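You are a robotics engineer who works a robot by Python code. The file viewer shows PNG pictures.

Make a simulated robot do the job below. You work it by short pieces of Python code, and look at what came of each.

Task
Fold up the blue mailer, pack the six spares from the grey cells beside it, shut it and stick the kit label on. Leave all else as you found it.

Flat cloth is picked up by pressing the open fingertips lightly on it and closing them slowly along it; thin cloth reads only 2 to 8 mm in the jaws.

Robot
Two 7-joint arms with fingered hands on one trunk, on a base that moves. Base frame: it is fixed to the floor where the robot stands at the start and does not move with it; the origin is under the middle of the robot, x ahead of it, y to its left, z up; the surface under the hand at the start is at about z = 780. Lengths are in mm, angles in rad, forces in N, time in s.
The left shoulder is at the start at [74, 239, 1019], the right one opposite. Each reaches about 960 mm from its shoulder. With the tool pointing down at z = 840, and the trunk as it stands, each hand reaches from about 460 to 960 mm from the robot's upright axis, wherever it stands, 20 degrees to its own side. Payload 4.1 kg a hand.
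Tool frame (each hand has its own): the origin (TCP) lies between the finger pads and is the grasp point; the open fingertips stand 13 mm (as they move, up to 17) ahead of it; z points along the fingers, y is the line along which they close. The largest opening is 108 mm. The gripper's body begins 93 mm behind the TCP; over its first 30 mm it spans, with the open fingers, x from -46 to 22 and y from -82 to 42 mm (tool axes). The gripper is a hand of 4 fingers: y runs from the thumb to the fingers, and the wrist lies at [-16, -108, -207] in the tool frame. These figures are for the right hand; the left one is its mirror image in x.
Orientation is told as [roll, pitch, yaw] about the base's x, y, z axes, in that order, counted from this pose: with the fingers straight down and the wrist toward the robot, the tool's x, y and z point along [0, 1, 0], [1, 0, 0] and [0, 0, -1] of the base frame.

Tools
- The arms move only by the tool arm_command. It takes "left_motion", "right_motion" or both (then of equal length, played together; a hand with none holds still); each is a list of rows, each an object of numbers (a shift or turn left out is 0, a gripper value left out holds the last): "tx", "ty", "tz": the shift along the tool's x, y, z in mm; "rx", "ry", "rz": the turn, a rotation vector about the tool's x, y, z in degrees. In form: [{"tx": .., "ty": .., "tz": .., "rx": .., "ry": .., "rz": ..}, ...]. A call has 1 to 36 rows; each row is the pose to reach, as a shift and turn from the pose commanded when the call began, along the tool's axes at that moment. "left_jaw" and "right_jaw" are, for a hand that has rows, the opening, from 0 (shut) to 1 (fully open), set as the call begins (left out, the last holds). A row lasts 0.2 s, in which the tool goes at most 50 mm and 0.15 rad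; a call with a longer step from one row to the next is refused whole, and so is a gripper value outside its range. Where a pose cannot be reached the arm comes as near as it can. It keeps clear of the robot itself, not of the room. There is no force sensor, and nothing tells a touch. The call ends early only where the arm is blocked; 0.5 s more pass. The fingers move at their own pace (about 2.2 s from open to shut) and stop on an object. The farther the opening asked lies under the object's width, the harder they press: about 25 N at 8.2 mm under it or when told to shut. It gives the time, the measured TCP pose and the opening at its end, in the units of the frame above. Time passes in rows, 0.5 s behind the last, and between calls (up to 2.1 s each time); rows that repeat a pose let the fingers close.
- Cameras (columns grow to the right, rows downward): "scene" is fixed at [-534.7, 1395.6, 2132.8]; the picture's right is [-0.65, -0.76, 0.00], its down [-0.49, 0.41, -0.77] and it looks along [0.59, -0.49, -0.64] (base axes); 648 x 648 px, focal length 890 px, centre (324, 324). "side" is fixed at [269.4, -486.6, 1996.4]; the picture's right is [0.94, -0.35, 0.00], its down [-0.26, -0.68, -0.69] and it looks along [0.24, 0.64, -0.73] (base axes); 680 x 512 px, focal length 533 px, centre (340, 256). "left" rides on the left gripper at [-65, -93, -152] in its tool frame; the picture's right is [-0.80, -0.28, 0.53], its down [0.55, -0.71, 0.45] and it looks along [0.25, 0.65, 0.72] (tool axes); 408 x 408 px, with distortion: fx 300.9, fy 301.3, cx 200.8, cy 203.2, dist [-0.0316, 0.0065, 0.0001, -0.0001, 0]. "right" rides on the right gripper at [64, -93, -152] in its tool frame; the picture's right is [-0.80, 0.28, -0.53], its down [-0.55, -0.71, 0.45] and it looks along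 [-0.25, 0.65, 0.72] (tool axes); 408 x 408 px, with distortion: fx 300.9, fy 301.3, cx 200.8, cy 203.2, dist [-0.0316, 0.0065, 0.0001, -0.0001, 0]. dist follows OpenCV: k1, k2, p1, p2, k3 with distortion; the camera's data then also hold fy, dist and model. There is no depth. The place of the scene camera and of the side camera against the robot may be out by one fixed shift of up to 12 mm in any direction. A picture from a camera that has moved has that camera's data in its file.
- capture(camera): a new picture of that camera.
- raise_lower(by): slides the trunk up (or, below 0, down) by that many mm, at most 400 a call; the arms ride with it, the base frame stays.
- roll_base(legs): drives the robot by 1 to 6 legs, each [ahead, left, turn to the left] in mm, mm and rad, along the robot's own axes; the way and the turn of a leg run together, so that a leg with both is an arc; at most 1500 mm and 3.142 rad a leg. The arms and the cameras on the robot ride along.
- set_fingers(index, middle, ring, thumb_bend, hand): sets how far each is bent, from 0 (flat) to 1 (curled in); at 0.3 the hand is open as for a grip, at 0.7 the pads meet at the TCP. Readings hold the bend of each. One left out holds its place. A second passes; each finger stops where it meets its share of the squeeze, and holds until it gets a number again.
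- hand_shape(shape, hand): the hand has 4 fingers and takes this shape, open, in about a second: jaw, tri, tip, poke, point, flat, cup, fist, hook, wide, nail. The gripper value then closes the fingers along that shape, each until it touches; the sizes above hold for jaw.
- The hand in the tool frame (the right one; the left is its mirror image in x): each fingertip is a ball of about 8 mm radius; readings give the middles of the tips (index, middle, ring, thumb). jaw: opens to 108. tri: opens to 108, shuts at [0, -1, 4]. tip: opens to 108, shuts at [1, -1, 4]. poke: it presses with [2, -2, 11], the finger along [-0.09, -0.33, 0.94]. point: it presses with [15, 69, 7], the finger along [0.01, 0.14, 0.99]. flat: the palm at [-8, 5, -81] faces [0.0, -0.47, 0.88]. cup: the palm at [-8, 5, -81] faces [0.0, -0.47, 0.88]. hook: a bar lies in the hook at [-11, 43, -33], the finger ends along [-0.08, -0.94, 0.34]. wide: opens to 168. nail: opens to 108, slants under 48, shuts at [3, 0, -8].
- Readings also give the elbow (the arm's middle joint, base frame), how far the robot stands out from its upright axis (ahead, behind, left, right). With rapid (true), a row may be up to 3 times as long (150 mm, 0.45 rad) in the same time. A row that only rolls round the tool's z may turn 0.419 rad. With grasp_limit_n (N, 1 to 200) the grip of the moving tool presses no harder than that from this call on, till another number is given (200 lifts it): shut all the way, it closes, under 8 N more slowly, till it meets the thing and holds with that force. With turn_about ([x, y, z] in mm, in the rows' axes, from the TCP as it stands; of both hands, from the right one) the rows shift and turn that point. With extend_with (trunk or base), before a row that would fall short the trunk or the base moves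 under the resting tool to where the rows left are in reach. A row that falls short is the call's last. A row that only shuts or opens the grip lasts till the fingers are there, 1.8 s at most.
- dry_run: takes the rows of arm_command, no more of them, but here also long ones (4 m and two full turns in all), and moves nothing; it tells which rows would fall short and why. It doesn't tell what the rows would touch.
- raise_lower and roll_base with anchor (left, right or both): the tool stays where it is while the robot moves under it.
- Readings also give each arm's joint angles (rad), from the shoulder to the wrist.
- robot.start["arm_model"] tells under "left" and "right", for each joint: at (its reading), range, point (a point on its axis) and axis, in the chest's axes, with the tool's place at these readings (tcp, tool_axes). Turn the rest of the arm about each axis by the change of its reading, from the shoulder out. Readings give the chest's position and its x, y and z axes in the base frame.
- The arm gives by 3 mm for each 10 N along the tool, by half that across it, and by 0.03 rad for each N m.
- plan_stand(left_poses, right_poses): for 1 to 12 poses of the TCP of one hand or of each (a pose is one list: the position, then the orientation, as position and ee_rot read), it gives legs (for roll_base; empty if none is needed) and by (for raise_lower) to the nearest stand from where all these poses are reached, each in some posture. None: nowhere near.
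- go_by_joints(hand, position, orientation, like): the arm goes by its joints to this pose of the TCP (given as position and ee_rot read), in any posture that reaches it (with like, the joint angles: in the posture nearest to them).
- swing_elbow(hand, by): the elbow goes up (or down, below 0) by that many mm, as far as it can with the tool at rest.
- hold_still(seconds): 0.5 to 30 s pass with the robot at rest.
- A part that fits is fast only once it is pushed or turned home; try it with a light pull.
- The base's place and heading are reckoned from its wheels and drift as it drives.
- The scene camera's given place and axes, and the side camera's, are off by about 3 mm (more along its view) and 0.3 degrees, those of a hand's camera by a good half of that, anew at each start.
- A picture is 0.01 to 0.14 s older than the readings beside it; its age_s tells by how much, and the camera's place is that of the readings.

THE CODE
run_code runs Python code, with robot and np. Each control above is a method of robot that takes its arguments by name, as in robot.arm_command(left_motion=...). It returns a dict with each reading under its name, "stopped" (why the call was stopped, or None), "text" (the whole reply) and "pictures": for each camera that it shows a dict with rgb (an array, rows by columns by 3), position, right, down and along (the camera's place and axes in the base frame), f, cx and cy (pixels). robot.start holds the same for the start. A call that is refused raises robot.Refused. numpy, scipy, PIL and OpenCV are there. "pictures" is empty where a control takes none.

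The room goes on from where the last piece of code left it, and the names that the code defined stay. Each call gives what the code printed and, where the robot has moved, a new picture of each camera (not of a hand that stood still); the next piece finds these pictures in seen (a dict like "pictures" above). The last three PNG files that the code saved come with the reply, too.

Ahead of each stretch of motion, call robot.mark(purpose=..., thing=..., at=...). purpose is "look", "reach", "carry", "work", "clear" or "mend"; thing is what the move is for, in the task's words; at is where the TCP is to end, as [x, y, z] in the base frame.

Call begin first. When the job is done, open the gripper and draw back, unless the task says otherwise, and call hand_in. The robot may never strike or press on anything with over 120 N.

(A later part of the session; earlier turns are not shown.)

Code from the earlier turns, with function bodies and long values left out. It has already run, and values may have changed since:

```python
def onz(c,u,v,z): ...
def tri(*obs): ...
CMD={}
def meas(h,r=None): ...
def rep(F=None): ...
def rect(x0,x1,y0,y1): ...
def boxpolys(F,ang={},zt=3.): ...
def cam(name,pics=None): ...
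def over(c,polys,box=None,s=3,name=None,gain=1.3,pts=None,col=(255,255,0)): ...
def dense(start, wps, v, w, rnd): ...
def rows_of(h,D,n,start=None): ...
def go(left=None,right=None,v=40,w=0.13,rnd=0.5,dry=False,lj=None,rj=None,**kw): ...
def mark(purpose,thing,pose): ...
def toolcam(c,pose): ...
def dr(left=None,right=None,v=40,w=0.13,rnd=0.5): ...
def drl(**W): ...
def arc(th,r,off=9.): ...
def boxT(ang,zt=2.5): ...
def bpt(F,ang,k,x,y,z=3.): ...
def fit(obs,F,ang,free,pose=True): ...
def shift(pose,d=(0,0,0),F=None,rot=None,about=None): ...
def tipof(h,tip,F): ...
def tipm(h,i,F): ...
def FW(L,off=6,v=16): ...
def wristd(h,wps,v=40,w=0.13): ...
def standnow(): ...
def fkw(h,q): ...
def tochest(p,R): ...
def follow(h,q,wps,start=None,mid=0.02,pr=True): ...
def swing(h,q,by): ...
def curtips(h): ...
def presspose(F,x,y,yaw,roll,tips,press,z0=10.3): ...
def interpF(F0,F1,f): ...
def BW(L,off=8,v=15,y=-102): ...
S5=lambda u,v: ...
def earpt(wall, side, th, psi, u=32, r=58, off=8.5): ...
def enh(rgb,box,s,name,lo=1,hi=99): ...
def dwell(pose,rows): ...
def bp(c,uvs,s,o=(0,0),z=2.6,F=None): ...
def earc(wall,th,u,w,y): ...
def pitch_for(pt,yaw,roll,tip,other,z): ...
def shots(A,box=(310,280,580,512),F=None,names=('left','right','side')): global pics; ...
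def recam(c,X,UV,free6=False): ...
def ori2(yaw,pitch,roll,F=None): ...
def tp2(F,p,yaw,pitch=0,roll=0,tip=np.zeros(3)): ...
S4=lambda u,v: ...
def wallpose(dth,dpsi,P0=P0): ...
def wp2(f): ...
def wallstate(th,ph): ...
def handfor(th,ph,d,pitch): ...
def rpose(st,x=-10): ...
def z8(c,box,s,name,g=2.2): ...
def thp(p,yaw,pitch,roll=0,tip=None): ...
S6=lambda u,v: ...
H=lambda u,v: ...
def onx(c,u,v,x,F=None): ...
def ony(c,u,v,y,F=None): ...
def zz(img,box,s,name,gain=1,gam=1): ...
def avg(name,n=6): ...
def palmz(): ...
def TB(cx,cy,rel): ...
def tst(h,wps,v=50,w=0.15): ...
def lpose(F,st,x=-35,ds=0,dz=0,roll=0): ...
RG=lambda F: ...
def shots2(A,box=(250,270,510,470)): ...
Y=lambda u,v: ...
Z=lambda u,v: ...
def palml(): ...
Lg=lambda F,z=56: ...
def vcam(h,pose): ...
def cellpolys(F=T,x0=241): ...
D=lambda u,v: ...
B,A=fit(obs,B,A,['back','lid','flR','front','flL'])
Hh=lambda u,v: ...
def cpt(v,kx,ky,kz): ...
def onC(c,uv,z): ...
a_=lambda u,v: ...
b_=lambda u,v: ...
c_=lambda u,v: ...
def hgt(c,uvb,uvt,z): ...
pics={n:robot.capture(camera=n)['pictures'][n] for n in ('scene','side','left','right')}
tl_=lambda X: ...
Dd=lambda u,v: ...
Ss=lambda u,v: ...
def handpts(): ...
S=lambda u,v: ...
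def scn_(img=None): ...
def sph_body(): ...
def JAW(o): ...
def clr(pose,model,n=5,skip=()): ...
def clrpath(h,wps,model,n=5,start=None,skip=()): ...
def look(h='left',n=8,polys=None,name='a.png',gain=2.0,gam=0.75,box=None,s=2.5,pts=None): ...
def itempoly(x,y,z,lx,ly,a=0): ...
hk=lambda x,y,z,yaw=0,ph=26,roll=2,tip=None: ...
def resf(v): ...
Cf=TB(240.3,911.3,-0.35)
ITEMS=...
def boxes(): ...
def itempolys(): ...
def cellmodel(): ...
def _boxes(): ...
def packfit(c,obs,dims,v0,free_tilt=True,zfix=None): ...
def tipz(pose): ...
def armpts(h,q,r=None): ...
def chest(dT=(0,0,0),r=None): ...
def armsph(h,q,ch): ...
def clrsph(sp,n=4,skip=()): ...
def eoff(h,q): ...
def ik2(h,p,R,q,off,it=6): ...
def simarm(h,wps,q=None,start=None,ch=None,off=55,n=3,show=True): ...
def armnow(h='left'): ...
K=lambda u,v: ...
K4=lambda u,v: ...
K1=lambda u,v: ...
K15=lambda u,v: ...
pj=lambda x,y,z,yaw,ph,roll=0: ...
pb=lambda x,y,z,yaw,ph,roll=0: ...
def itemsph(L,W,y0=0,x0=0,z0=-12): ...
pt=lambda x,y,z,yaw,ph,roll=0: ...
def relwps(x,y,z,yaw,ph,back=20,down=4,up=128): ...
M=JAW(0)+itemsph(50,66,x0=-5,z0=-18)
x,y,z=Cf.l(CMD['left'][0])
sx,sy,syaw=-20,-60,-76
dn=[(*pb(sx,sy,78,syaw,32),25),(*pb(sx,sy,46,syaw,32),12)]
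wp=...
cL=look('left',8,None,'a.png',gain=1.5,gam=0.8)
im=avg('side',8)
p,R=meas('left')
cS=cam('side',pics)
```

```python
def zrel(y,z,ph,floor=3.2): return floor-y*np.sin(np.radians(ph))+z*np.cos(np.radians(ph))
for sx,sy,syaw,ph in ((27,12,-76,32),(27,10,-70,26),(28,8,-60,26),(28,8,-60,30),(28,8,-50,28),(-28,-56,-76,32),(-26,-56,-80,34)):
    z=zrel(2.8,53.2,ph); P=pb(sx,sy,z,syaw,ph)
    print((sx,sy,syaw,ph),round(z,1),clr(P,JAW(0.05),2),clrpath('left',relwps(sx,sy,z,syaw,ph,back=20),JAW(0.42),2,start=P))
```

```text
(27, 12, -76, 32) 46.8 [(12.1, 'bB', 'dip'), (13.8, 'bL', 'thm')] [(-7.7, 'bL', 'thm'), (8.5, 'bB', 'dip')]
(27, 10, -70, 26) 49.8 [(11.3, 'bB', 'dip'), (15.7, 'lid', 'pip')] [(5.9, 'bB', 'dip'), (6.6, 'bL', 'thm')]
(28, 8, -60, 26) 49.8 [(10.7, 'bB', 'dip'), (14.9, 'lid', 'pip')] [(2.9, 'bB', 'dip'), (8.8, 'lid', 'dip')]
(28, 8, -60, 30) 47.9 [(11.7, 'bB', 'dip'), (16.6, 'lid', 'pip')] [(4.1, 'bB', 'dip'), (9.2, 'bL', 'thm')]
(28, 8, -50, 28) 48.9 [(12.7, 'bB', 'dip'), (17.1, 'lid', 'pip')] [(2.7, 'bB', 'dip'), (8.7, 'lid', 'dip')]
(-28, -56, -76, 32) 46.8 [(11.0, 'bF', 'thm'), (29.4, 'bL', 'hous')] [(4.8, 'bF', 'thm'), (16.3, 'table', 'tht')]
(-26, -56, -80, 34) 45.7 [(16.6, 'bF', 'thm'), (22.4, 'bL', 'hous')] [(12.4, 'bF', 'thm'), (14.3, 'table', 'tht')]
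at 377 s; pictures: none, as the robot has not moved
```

```python
sx,sy,syaw,ph=25,7,-66,27; z=zrel(2.8,53.2,ph)
dn=[pb(sx-6,sy-2,108,syaw-2,ph+1),(*pb(sx,sy,78,syaw,ph),25),(*pb(sx,sy,z,syaw,ph),12)]
print(clrpath('left',dn,JAW(0.05)+itemsph(54,70,x0=-3,z0=-18),3))
mark('carry','fan filter spare into the mailer',dn[-1]); r=go(left=dn,v=35); rep(B)
c0=dict(robot.capture(camera='left')['pictures']['left']); over(c0,None,None,2.0,'a.png')
assert not r['stopped']
w1=relwps(sx,sy,z,syaw,ph,back=19,down=6)
mark('clear','fan filter spare',w1[-1]); r=go(left=w1,lj=0.42); print(r['left_finger_gap'],r['stopped'])
c1=dict(robot.capture(camera='left')['pictures']['left']); over(c1,boxpolys(B,A),None,2.0,'b.png')
w2=[pt(110,590,190,-38,46),pt(130,830,200,-10,65),pj(-58,99,198,0,70)]
print(clrpath('left',w2,JAW(0.35),4))
for off in (55,120,187): simarm('left',w2,off=off)
print(dr(left=w2))
```

```text
[(0.8, 'table', 'item'), (13.3, 'bB', 'item'), (18.0, 'lid', 'pip')]
t 378.9 stopped None base [-7.5, 71.5, 0.173] chest z 1243.8
left tcp [26.3  7.5 49.9] err [1.3 0.5 0.6] [0.1 0.3 0.1] gap 4.7 bend [0.68, 0.68, 0.71, 0.7] 
   tips [[22.4, -6.0, 51.9], [39.3, 0.2, 52.4], [53.4, 14.4, 53.8], [22.8, 14.1, 42.0]] 
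   q [0.326, 0.532, -0.48, 1.815, 0.995, -0.742, -0.382]
right tcp [-216.8 -321.4  121.4] err [-0.1  0.8 -0.3] [0. 0. 0.] gap 54.9 bend [0.34, 0.36, 0.33, 0.42] 
   tips [[-172.2, -285.7, 129.4], [-166.7, -300.6, 128.3], [-154.2, -315.5, 133.4], [-226.3, -327.0, 115.3]] 
   q [-0.014, 0.99, -0.302, 2.377, 0.895, -0.932, 0.065]
44.3 None
[(17.5, 'red', 'idx'), (29.7, 'lid', 'dip'), (35.4, 'bL', 'tht'), (39.2, 'wLM', 'idx')]
  q [0.07, 0.49, 0.96, 1.49, 1.86, -0.74, -1.36] a6 [-0.29, -0.21, 0.94] elbow [-531.0, -128.0, 141.0] err 0.0 [(105.9, 'lid', 'wcap'), (130.7, 'table', 'wcap'), (150.4, 'wRR', 'wcap')]
  q [-0.08, 0.65, 0.75, 1.44, 2.27, -0.55, -1.57] a6 [-0.29, 0.0, 0.96] elbow [-575.0, -74.0, 173.0] err 0.0 [(105.3, 'lid', 'wcap'), (135.0, 'table', 'wcap'), (151.9, 'wRR', 'wcap')]
  q [-0.17, 0.84, 0.55, 1.32, 2.85, -0.5, -1.97] a6 [-0.27, 0.39, 0.88] elbow [-594.0, -26.0, 221.0] err 0.6 [(105.2, 'lid', 'wcap'), (128.7, 'table', 'wcap'), (154.3, 'label', 'wcap')]
n=19 every row is in reach
at 383 s; pictures: scene, left, side, a.png, b.png
```

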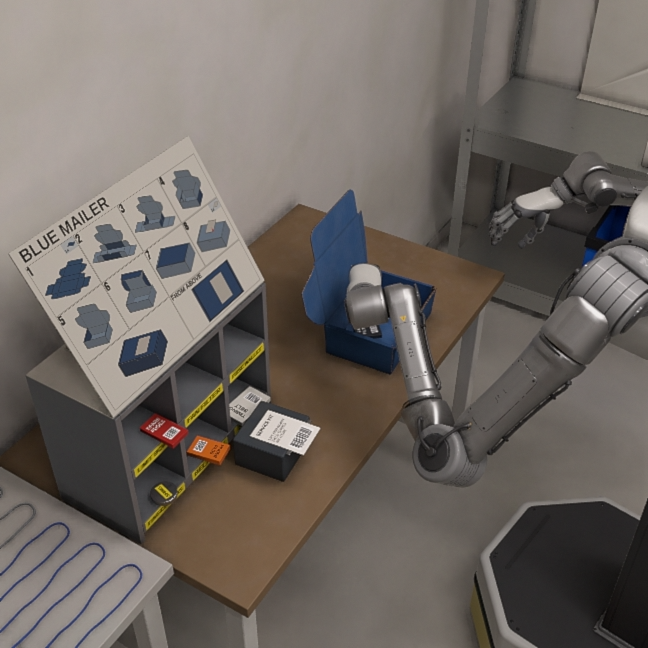

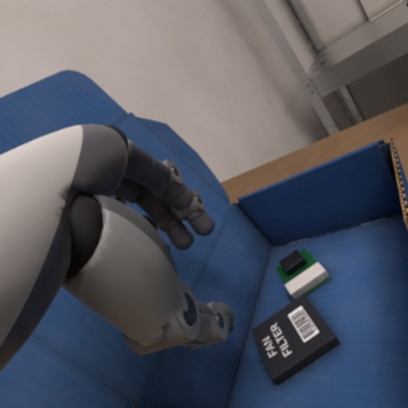

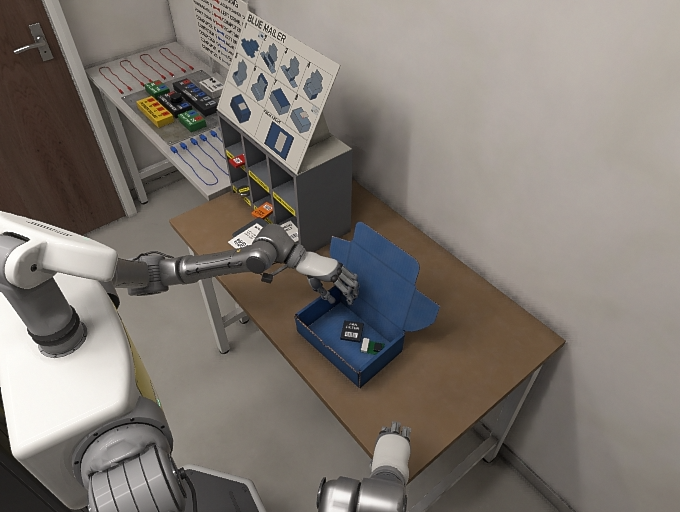

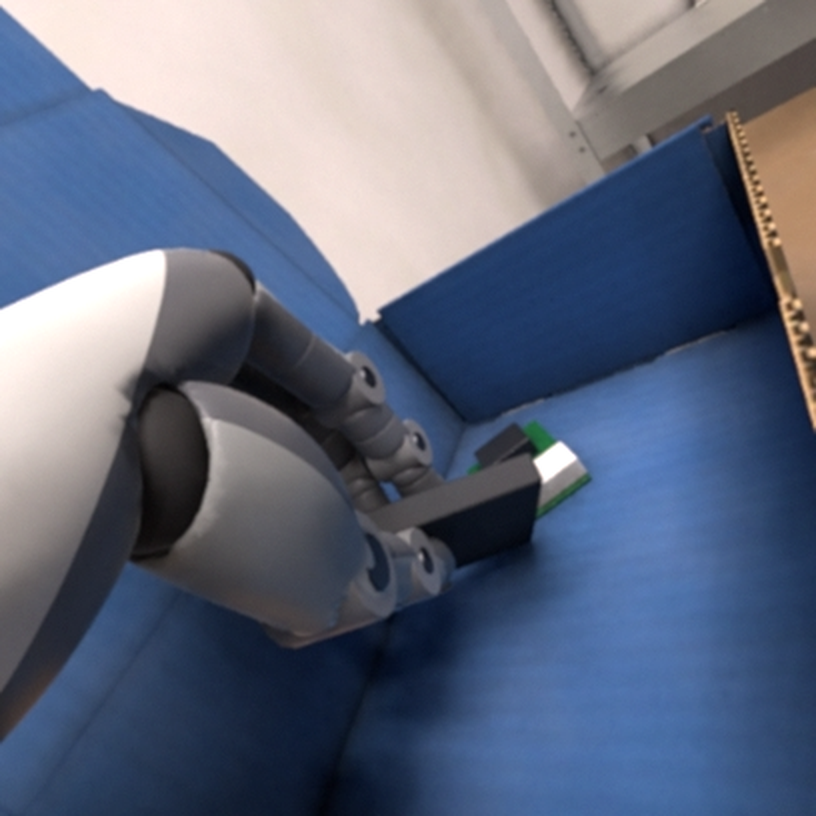

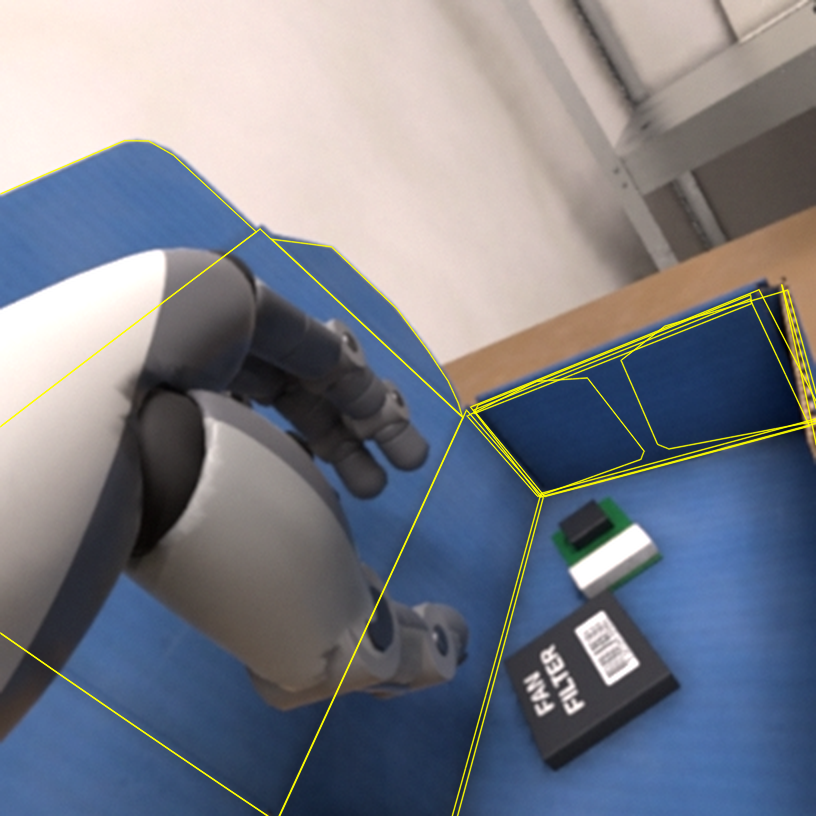

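```python
w2=[pt(110,590,190,-38,46),pt(130,830,200,-8,65),pj(-58,94,198,6,70)]
mark('reach','fuse pack spare',pj(-11,100,197,6,70)); r=go(left=w2,v=45,lj=0.3); rep(Cf); armnow()
cL=look('left',8,{**cellmodel(),**itempolys()},'a.png',gain=1.8)
G=pj(-11,100,197,6,70); print(clr(G,JAW(0.3),4,skip=('red',)),clr(G,JAW(0.08),4,skip=('red',)))
```

```text
t 387.4 stopped None base [-7.5, 71.5, 0.173] chest z 1243.8
left tcp [-59.1  93.4 201.1] err [-1.1 -0.6  3.1] [-0.1  0.1  0.1] gap 31.4 bend [0.58, 0.58, 0.58, 0.59] 
   tips [[-46.2, 86.6, 222.1], [-48.4, 105.3, 222.8], [-53.6, 122.0, 225.3], [-64.1, 95.1, 176.8]] 
   q [-0.258, 0.908, 0.171, 1.588, 1.136, 0.405, -0.208]
right tcp [-268.5 -877.7  121. ] err [ 0.4  1.1 -0.7] [-0.  0.  0.] gap 54.9 bend [0.34, 0.36, 0.33, 0.42] 
   tips [[-227.4, -838.1, 129.0], [-220.5, -852.3, 127.8], [-206.7, -866.0, 133.0], [-277.4, -884.1, 114.9]] 
   q [-0.01, 0.99, -0.302, 2.374, 0.897, -0.932, 0.065]
arm [(139.6, 'label', 'fend'), (140.7, 'table', 'wcap'), (154.1, 'disp', 'fend')] off 194 a6 [ 0.04 -0.98  0.2 ]
[(6.4, 'f1', 'tht'), (10.3, 'wLM', 'idx'), (59.2, 'top', 'pip'), (62.5, 'wLL', 'rng')] [(2.2, 'f1', 'tht'), (10.0, 'wLM', 'idx'), (63.4, 'wLL', 'rng'), (67.2, 'top', 'pip')]
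at 387 s; pictures: scene, left, side, a.png
```

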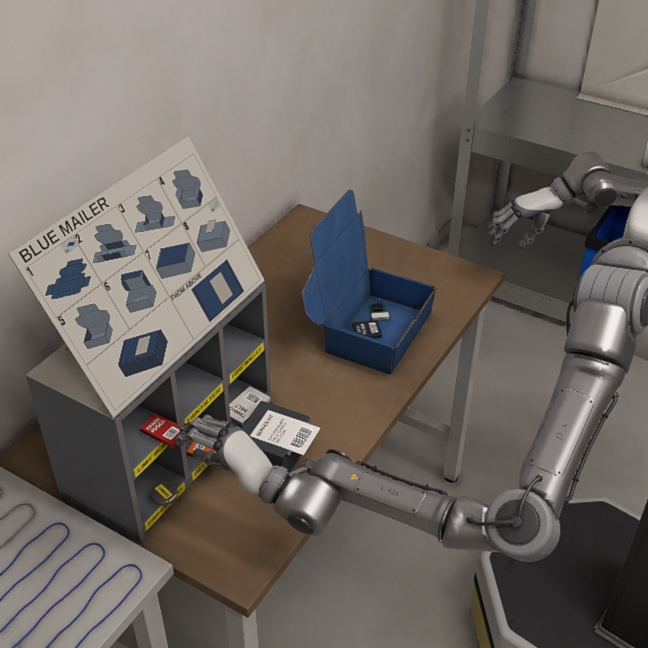

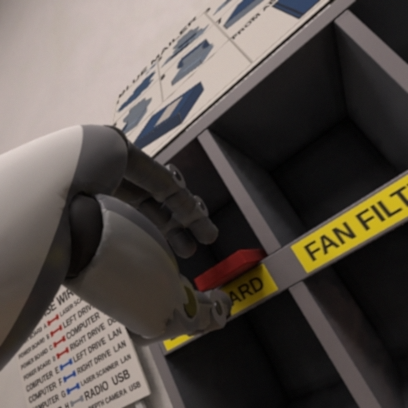

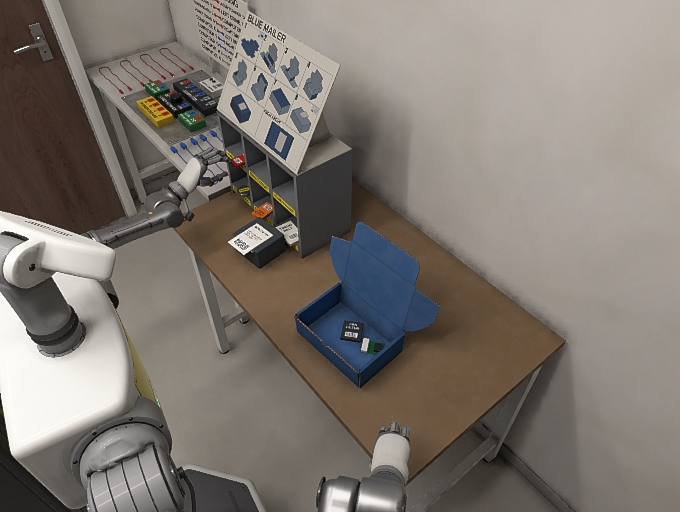

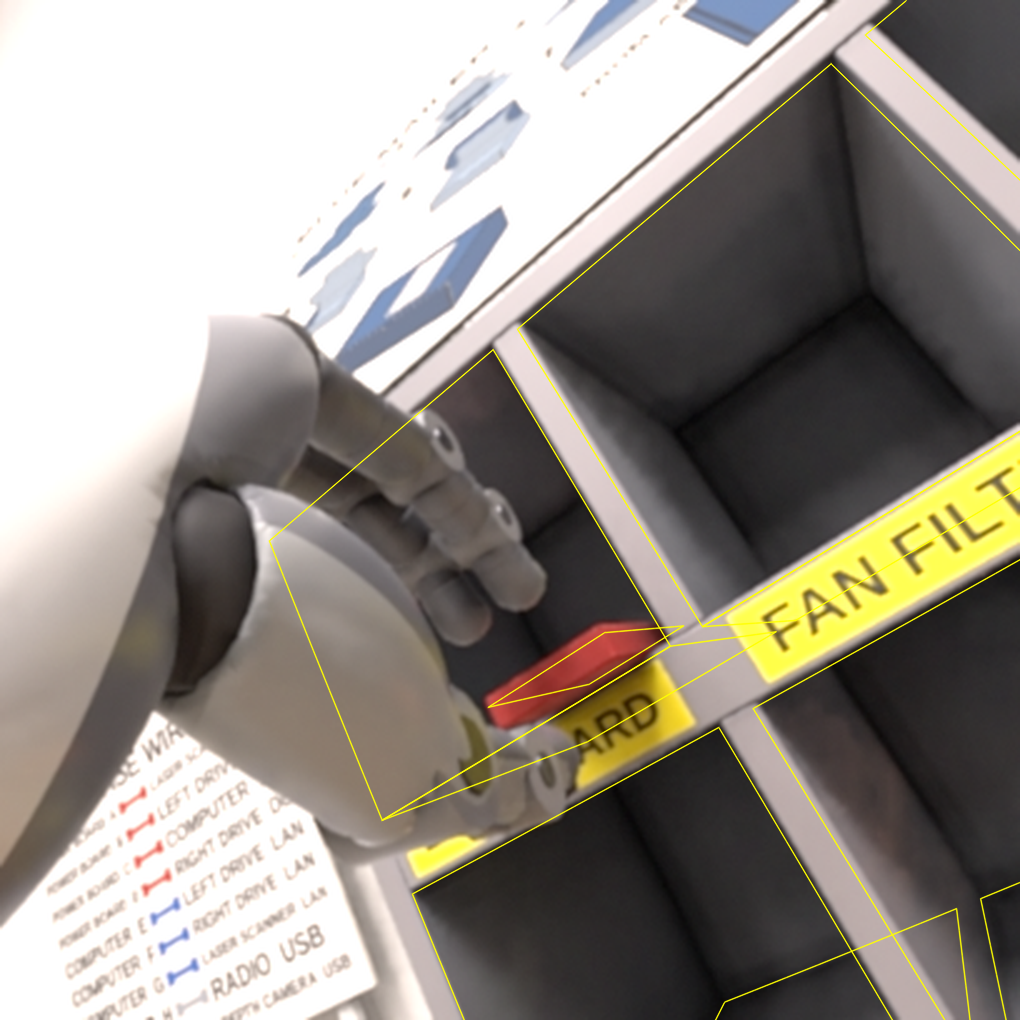

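```python
def pinch(x,y,z,yaw,ph,pre=(-1,0,-0.5),lim=12,v=16,thing='spare'):
    G=pj(x+pre[0],y+pre[1],z+pre[2],yaw,ph)
    r=go(left=[(*G,v)]); assert not r['stopped']
    e=Cf.l(meas('left')[0])-Cf.l(G[0]); print('err',e.round(1)); assert np.abs(e).max()<4.5
    G2=pj(*(np.array([x,y,z])-0.8*e),yaw,ph)
    r=go(left=[(*G2,max(np.linalg.norm(G2[0]-G[0]),0.01)/1.5),dwell(G2,3)],lj=0,grasp_limit_n=lim,rnd=0); rep(Cf); return r
r=pinch(-11,100,197.8,6,70)
cL=look('left',8,None,'a.png',gain=2.0,box=(150,190,310,340),s=6)
ITEMS.pop('red',None)
M=JAW(0)+itemsph(56,46,x0=0,z0=-20)
x,y,z=Cf.l(CMD['left'][0])
sx,sy,syaw=-28,-52,-80
wp=[(*pj(x-4,y,z+11,6,70),7),(*pj(-72,y-4,228,4,64),22),pt(140,820,235,-8,52),pt(120,590,205,-38,40),pb(sx-4,sy+35,132,syaw+3,33)]
print(clrpath('left',wp,M,6))
for off in (150,187): simarm('left',wp,off=off)
print(dr(left=wp))
```

```text
err [0.5 0.4 0.7]
t 391.6 stopped None base [-7.5, 71.5, 0.173] chest z 1243.9
left tcp [ -9.9 100.1 197.8] err [1.5 0.4 0.6] [-0.1 -0.1 -0.1] gap 7.2 bend [0.67, 0.67, 0.71, 0.67] 
   tips [[-0.2, 92.8, 206.5], [-2.5, 110.8, 207.2], [-10.9, 128.2, 203.3], [-10.9, 98.5, 186.7]] 
   q [-0.106, 0.942, 0.065, 1.431, 1.107, 0.44, -0.154]
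right tcp [-268.6 -878.   121. ] err [ 0.3  0.9 -0.7] [0. 0. 0.] gap 54.9 bend [0.34, 0.36, 0.33, 0.42] 
   tips [[-227.5, -838.4, 129.0], [-220.6, -852.6, 127.9], [-206.8, -866.3, 133.0], [-277.5, -884.4, 114.9]] 
   q [-0.01, 0.988, -0.302, 2.375, 0.897, -0.932, 0.065]
[(-16.5, 'f1', 'item'), (3.4, 'wLM', 'item'), (29.5, 'bF', 'item'), (46.1, 'bL', 'item'), (46.2, 'wMR', 'item'), (58.1, 'bR', 'item')]
  q [0.32, 0.47, -0.26, 1.62, -1.66, 0.93, 2.16] a6 [0.44, 0.44, -0.78] elbow [-429.0, -188.0, 150.0] err 0.0 [(79.7, 'lid', 'fend'), (96.9, 'label', 'fend'), (99.7, 'disp', 'fend')]
  q [1.53, 0.96, -2.16, 2.03, 1.93, 0.54, -0.45] a6 [-0.81, -0.42, 0.41] elbow [-241.0, -168.0, 521.0] err 0.0 [(98.1, 'lid', 'wcap'), (116.3, 'label', 'fend'), (123.1, 'disp', 'fend')]
n=24 every row is in reach
at 392 s; pictures: scene, left, side, a.png
```

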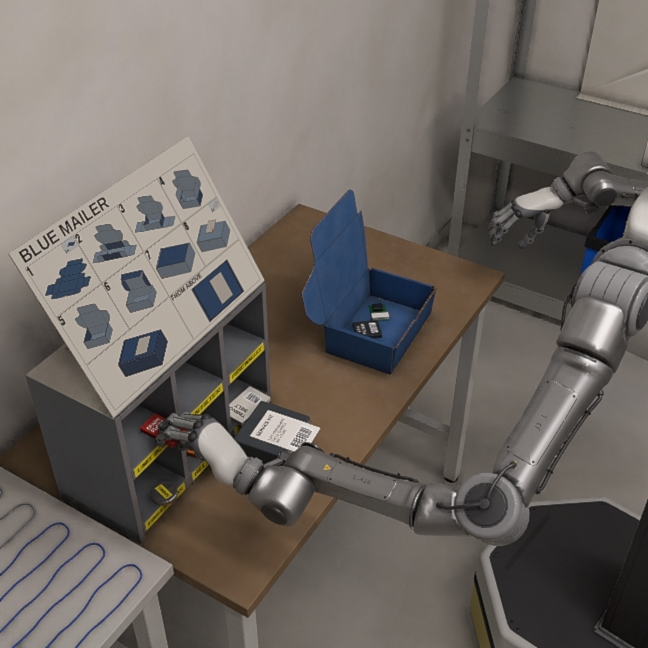

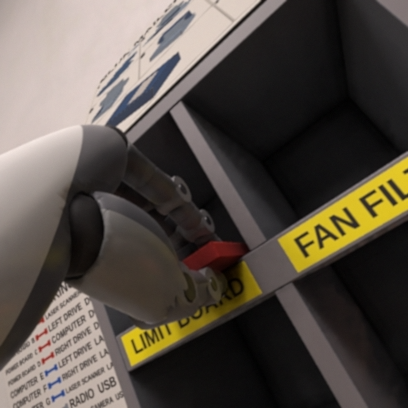

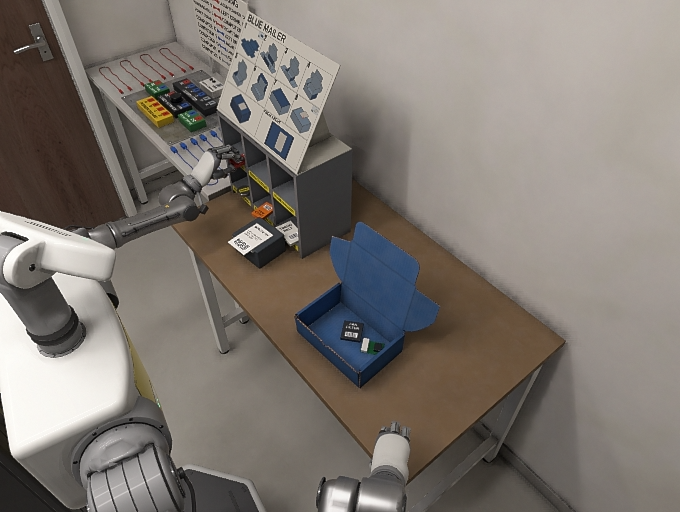

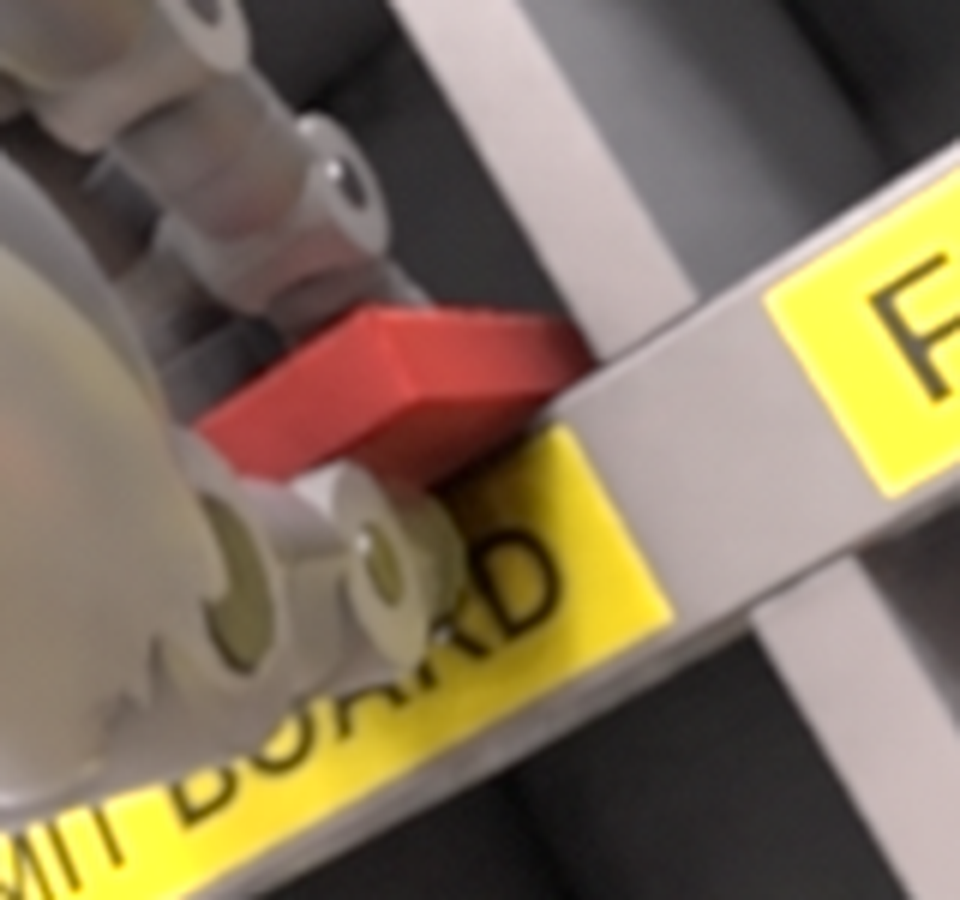

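```python
wp=[(*pj(x-4,y+1,z+11,6,70),7),(*pj(-76,y+1,228,5,66),22),pt(135,830,228,-7,57),pt(115,590,205,-38,43),pb(sx-4,sy+35,134,syaw+3,33)]
print(clrpath('left',wp,M,4))
mark('carry','fuse pack spare into the mailer',pb(sx,sy,48,syaw,33))
r=go(left=wp,v=42); rep(B); armnow()
cL=look('left',8,None,'a.png',gain=1.5,gam=0.8)
im=avg('side',8); zz(im,(290,270,410,390),8,'b.png',1.3,0.8)
```

```text
[(-16.5, 'f1', 'item'), (4.0, 'wLM', 'item'), (29.9, 'bF', 'item'), (47.9, 'bL', 'item')]
t 397.6 stopped None base [-7.5, 71.5, 0.173] chest z 1243.0
left tcp [-32.  -15.  132.7] err [-0.   2.  -1.3] [ 0.3 -0.1  0.1] gap 8.2 bend [0.69, 0.67, 0.71, 0.68] 
   tips [[-38.2, -27.4, 134.9], [-19.1, -24.6, 135.1], [-3.6, -13.5, 136.0], [-35.2, -8.0, 124.6]] 
   q [0.321, 0.578, -0.424, 2.039, 1.18, -0.841, -0.442]
right tcp [-216.4 -321.8  120.7] err [ 0.3  0.4 -1. ] [0. 0. 0.] gap 54.9 bend [0.34, 0.36, 0.33, 0.42] 
   tips [[-171.9, -286.1, 128.7], [-166.3, -301.0, 127.6], [-153.8, -315.9, 132.7], [-225.9, -327.3, 114.6]] 
   q [-0.014, 0.99, -0.302, 2.377, 0.895, -0.932, 0.065]
arm [(102.0, 'lid', 'wcap'), (135.4, 'bL', 'wcap'), (139.6, 'bF', 'wcap')] off 181 a6 [-0.81 -0.42  0.4 ]
at 398 s; pictures: scene, left, side, a.png, b.png
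```

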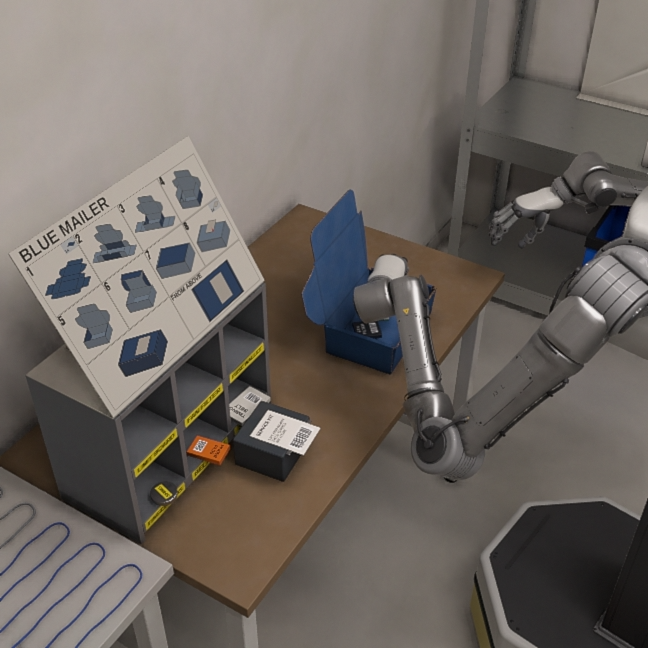

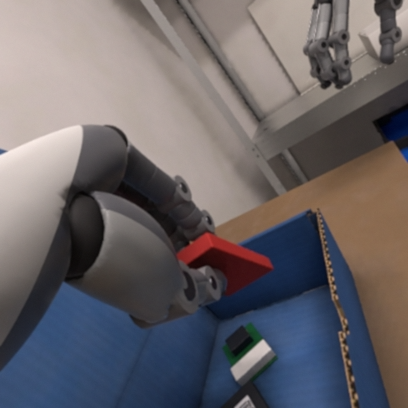

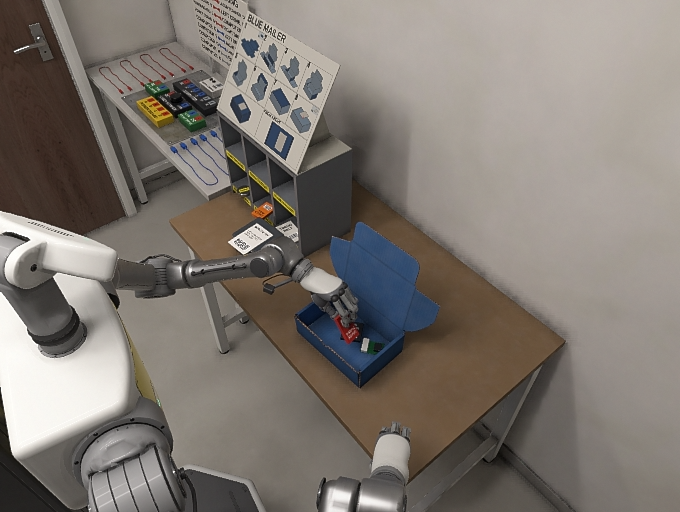

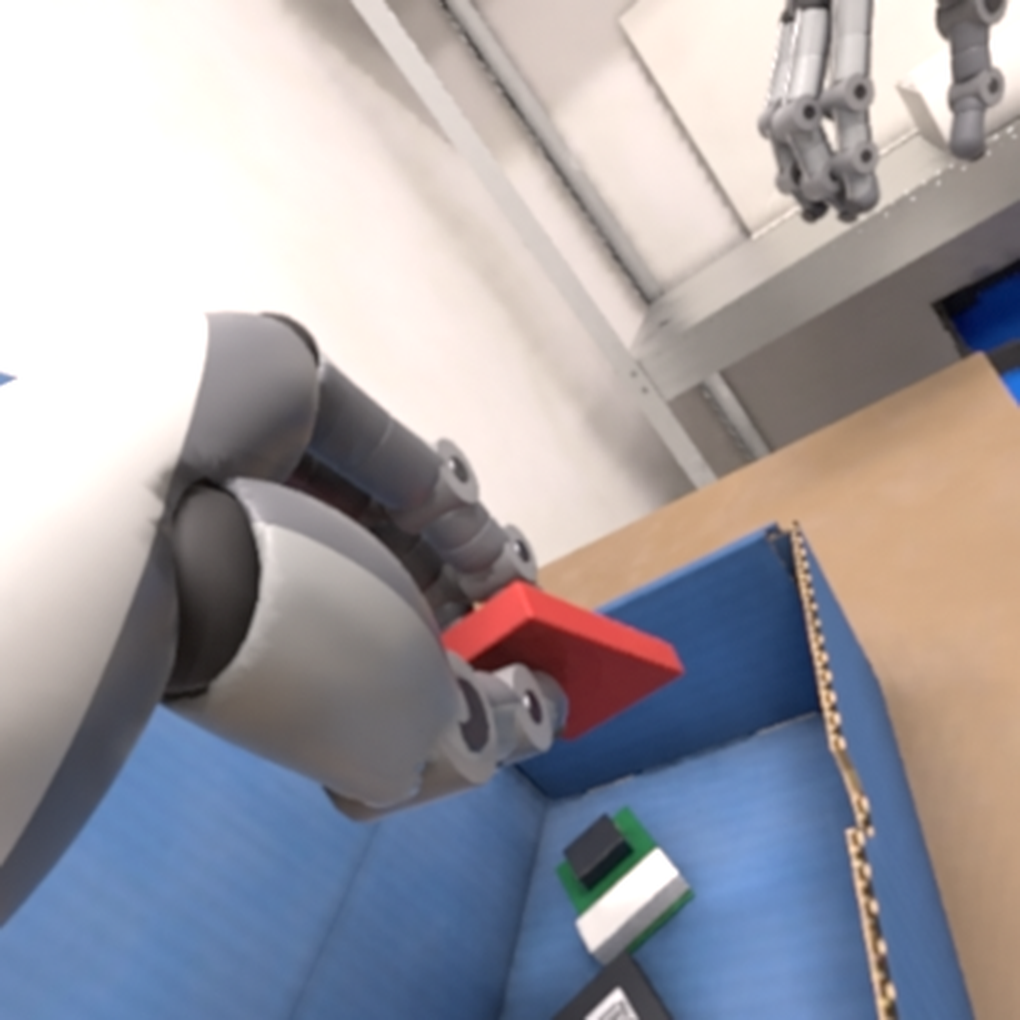

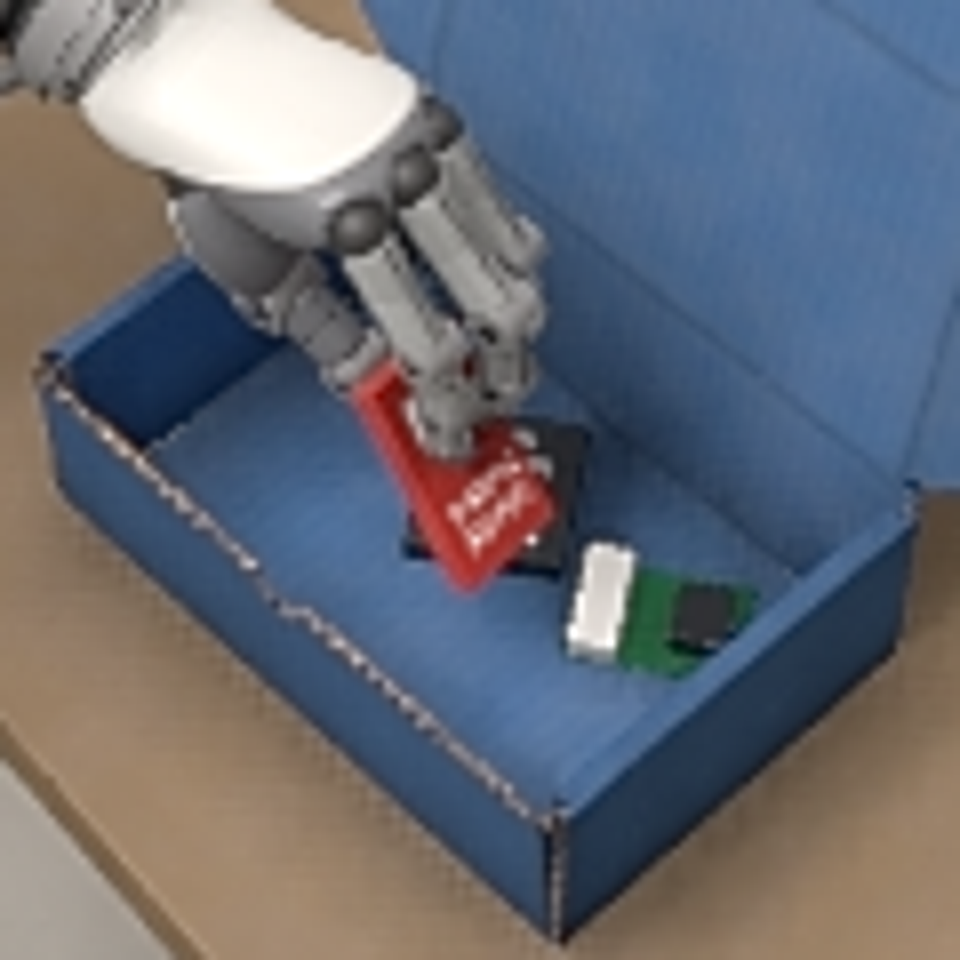

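```python
p,R=meas('left'); cS=cam('side',pics)
for a,b in (((530,615),(350,400)),((685,672),(462,592))):
    X,e=tri((cL,a[0]/2.5,a[1]/2.5),(cS,290+b[0]/8,270+b[1]/8)); print(B.l(X),R.T@(X-p),e)
far=R.T@(X-p)
for uv in ((505,662),(600,593),(672,672),(548,760)): print(B.l(onz(c1,uv[0]/2,uv[1]/2,792)).round())
for sx,sy,syaw,ph in ((-22,-56,-80,33),(-24,-56,-84,35),(-22,-58,-76,33)):
    z=zrel(far[1],far[2],ph); P=pb(sx,sy,z,syaw,ph)
    print((sx,sy,syaw,ph),round(z,1),B.l(P[0]+P[1]@far).round(),clr(P,JAW(0.05),2),clrpath('left',relwps(sx,sy,z,syaw,ph,back=30,down=8),JAW(0.42),2,start=P))
for yaw in (0,10,20):
  for ph in (45,50,55):
    G=pj(-9,126,53.5,yaw,ph); print(yaw,ph,clr(G,JAW(0.3),4,skip=('tin',)),clr(G,JAW(0.1),2,skip=('tin',)))
```

```text
[-54.66383547  -1.29066139 148.23358007] [-18.90761765  -7.1389218  -23.12714301] [array([ 3.7, -0.2]), array([ 0.3, -0.7])]
[-52.29969812 -48.38989975  88.32851586] [-27.41090065  -0.53007077  52.34842512] [array([ 0.8, -0. ]), array([ 0.1, -0.2])]
[65.  6. 12.]
[ 20. -26.  12.]
[-15.  16.  12.]
[32. 50. 12.]
(-22, -56, -80, 33) 47.4 [-44. -88.   3.] [(21.2, 'bF', 'thm'), (27.1, 'bL', 'hous')] [(13.0, 'table', 'tht'), (14.8, 'bF', 'thm')]
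(-24, -56, -84, 35) 46.4 [-48. -88.   3.] [(20.1, 'bL', 'hous'), (22.2, 'bF', 'cam')] [(10.4, 'bL', 'ring'), (11.2, 'table', 'tht')]
(-22, -58, -76, 33) 47.4 [-42. -92.   3.] [(16.4, 'bF', 'thm'), (27.1, 'bL', 'hous')] [(7.7, 'bF', 'thm'), (13.0, 'table', 'tht')]
0 45 [(13.3, 'f0', 'idx'), (25.6, 'table', 'tht'), (32.3, 'wLM', 'pip'), (34.8, 'wLL', 'pip')] [(5.6, 'f0', 'idx'), (33.0, 'wLM', 'pip')]
0 50 [(12.4, 'f0', 'tht'), (24.3, 'table', 'tht'), (33.0, 'wLM', 'dip'), (35.1, 'wLL', 'dip')] [(5.5, 'f0', 'tht'), (32.5, 'table', 'tht')]
0 55 [(10.5, 'f0', 'tht'), (23.1, 'table', 'tht'), (33.1, 'wLM', 'dip'), (35.4, 'wLL', 'dip')] [(4.3, 'f0', 'tht'), (32.0, 'table', 'tht')]
10 45 [(13.3, 'f0', 'idx'), (25.6, 'table', 'tht'), (32.9, 'wLM', 'pip'), (34.0, 'wLL', 'dip')] [(5.6, 'f0', 'idx'), (32.7, 'wLM', 'pip')]
10 50 [(12.4, 'f0', 'tht'), (24.3, 'table', 'tht'), (32.7, 'wLM', 'pip'), (34.8, 'wLL', 'rng')] [(5.3, 'f0', 'tht'), (32.5, 'table', 'tht')]
10 55 [(10.6, 'f0', 'tht'), (23.1, 'table', 'tht'), (33.0, 'wLM', 'pip'), (35.1, 'wLL', 'rng')] [(4.2, 'f0', 'tht'), (32.0, 'table', 'tht')]
20 45 [(13.3, 'f0', 'idx'), (25.6, 'table', 'tht'), (29.0, 'disp', 'cam'), (32.9, 'wLL', 'rng')] [(5.6, 'f0', 'idx'), (29.0, 'disp', 'cam')]
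20 50 [(12.0, 'f0', 'tht'), (24.3, 'table', 'tht'), (25.2, 'disp', 'cam'), (32.6, 'wLM', 'pip')] [(5.0, 'f0', 'tht'), (25.2, 'disp', 'cam')]
20 55 [(10.3, 'f0', 'tht'), (23.1, 'table', 'tht'), (25.2, 'disp', 'cam'), (31.9, 'wLM', 'pip')] [(3.9, 'f0', 'tht'), (25.2, 'disp', 'cam')]
at 398 s; pictures: none, as the robot has not moved
```

```python
sx,sy,syaw,ph=-24,-56,-80,33; z=zrel(0,56.5,ph)
dn=[pb(sx-2,sy+12,108,syaw,ph),(*pb(sx,sy,78,syaw,ph),25),(*pb(sx,sy,z,syaw,ph),12)]
print(clrpath('left',dn,JAW(0.05)+itemsph(57,48,x0=-3,z0=-20),3))
mark('carry','fuse pack spare into the mailer',dn[-1]); r=go(left=dn,v=35); rep(B)
c0=dict(robot.capture(camera='left')['pictures']['left']); over(c0,None,None,2.0,'a.png')
assert not r['stopped']
w1=relwps(sx,sy,z,syaw,ph,back=28,down=10)
print(clrpath('left',w1,JAW(0.42),3))
mark('clear','fuse pack spare',w1[-1]); r=go(left=w1,lj=0.42); print(r['left_finger_gap'],r['stopped'])
c1=dict(robot.capture(camera='left')['pictures']['left']); over(c1,boxpolys(B,A),None,2.0,'b.png')
for yaw,ph in ((0,55),(10,55),(-8,55),(0,50)):
    w2=[pt(100,590,190,-40,42),pt(110,850,175,-14,50),pj(-85,126,110,yaw,ph-2),pj(-52,126,58,yaw,ph),pj(-8,126,53.5,yaw,ph)]
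    print(yaw,ph,clrpath('left',w2,JAW(0.3),4,skip=('tin',)))
    for off in (120,190): simarm('left',w2,off=off)
print(dr(left=w2))
```

```text
[(2.1, 'table', 'item'), (18.4, 'bR', 'item'), (20.1, 'bF', 'thm')]
t 399.7 stopped None base [-7.5, 71.5, 0.173] chest z 1242.6
left tcp [-22.9 -54.6  53.1] err [1.1 1.4 2.5] [0.3 0.  0.1] gap 8.1 bend [0.68, 0.67, 0.71, 0.67] 
   tips [[-29.1, -68.2, 55.8], [-10.5, -64.8, 55.5], [5.6, -54.5, 56.4], [-25.7, -47.4, 45.0]] 
   q [0.354, 0.48, -0.508, 1.796, 1.279, -0.77, -0.693]
right tcp [-216.5 -322.   120.6] err [ 0.2  0.2 -1.1] [0. 0. 0.] gap 54.9 bend [0.34, 0.36, 0.33, 0.42] 
   tips [[-171.9, -286.3, 128.6], [-166.4, -301.2, 127.5], [-153.9, -316.1, 132.6], [-226.0, -327.5, 114.5]] 
   q [-0.014, 0.99, -0.3, 2.377, 0.895, -0.932, 0.066]
[(13.2, 'bF', 'thm'), (14.5, 'table', 'tht'), (18.0, 'bR', 'idx')]
44.4 None
0 55 [(9.5, 'f0', 'tht'), (23.1, 'table', 'tht'), (33.0, 'wLM', 'dip'), (35.3, 'wLL', 'dip')]
  q [0.16, 0.93, 0.21, 0.68, 2.85, -0.69, -2.05] a6 [-0.03, 0.46, 0.89] elbow [-481.0, -31.0, 248.0] err 0.9 [(37.1, 'table', 'wcap'), (98.7, 'lid', 'wcap'), (124.7, 'bL', 'wcap')]
  q [0.16, 0.93, 0.21, 0.68, 2.85, -0.69, -2.05] a6 [-0.03, 0.46, 0.89] elbow [-481.0, -31.0, 248.0] err 0.9 [(37.1, 'table', 'wcap'), (97.0, 'lid', 'wcap'), (125.4, 'bL', 'wcap')]
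10 55 [(9.6, 'f0', 'tht'), (23.1, 'table', 'tht'), (32.8, 'wLM', 'pip'), (35.1, 'wLL', 'rng')]
  q [0.06, 0.83, 0.33, 0.93, 2.85, -0.4, -2.11] a6 [-0.12, 0.5, 0.86] elbow [-515.0, -44.0, 217.0] err 0.4 [(36.7, 'table', 'wcap'), (98.7, 'lid', 'wcap'), (124.7, 'bL', 'wcap')]
  q [0.06, 0.83, 0.33, 0.93, 2.85, -0.4, -2.11] a6 [-0.12, 0.5, 0.86] elbow [-515.0, -44.0, 217.0] err 0.5 [(36.7, 'table', 'wcap'), (97.0, 'lid', 'wcap'), (125.4, 'bL', 'wcap')]
-8 55 [(9.2, 'f0', 'tht'), (23.1, 'table', 'tht'), (32.3, 'wLM', 'dip'), (34.9, 'wLL', 'pip')]
  q [0.36, 0.84, 0.79, 0.43, 2.03, -1.06, -1.87] a6 [0.01, 0.3, 0.95] elbow [-425.0, -55.0, 254.0] err 1.0 [(38.2, 'table', 'wcap'), (98.7, 'lid', 'wcap'), (124.7, 'bL', 'wcap')]
  q [0.36, 0.84, 0.79, 0.43, 2.03, -1.06, -1.87] a6 [0.01, 0.3, 0.95] elbow [-425.0, -55.0, 254.0] err 1.0 [(38.2, 'table', 'wcap'), (97.0, 'lid', 'wcap'), (125.4, 'bL', 'wcap')]
0 50 [(11.4, 'f0', 'tht'), (24.3, 'table', 'tht'), (32.9, 'wLM', 'pip'), (35.1, 'wLL', 'dip')]
  q [0.12, 0.98, 0.11, 0.78, 2.85, -0.56, -1.95] a6 [0.05, 0.37, 0.93] elbow [-491.0, -18.0, 261.0] err 0.7 [(57.8, 'table', 'wcap'), (98.7, 'lid', 'wcap'), (124.7, 'bL', 'wcap')]
  q [0.12, 0.98, 0.11, 0.78, 2.85, -0.56, -1.95] a6 [0.05, 0.37, 0.93] elbow [-491.0, -18.0, 261.0] err 0.7 [(57.8, 'table', 'wcap'), (97.0, 'lid', 'wcap'), (125.4, 'bL', 'wcap')]
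n=23 every row is in reach
at 404 s; pictures: scene, left, side, a.png, b.png
```

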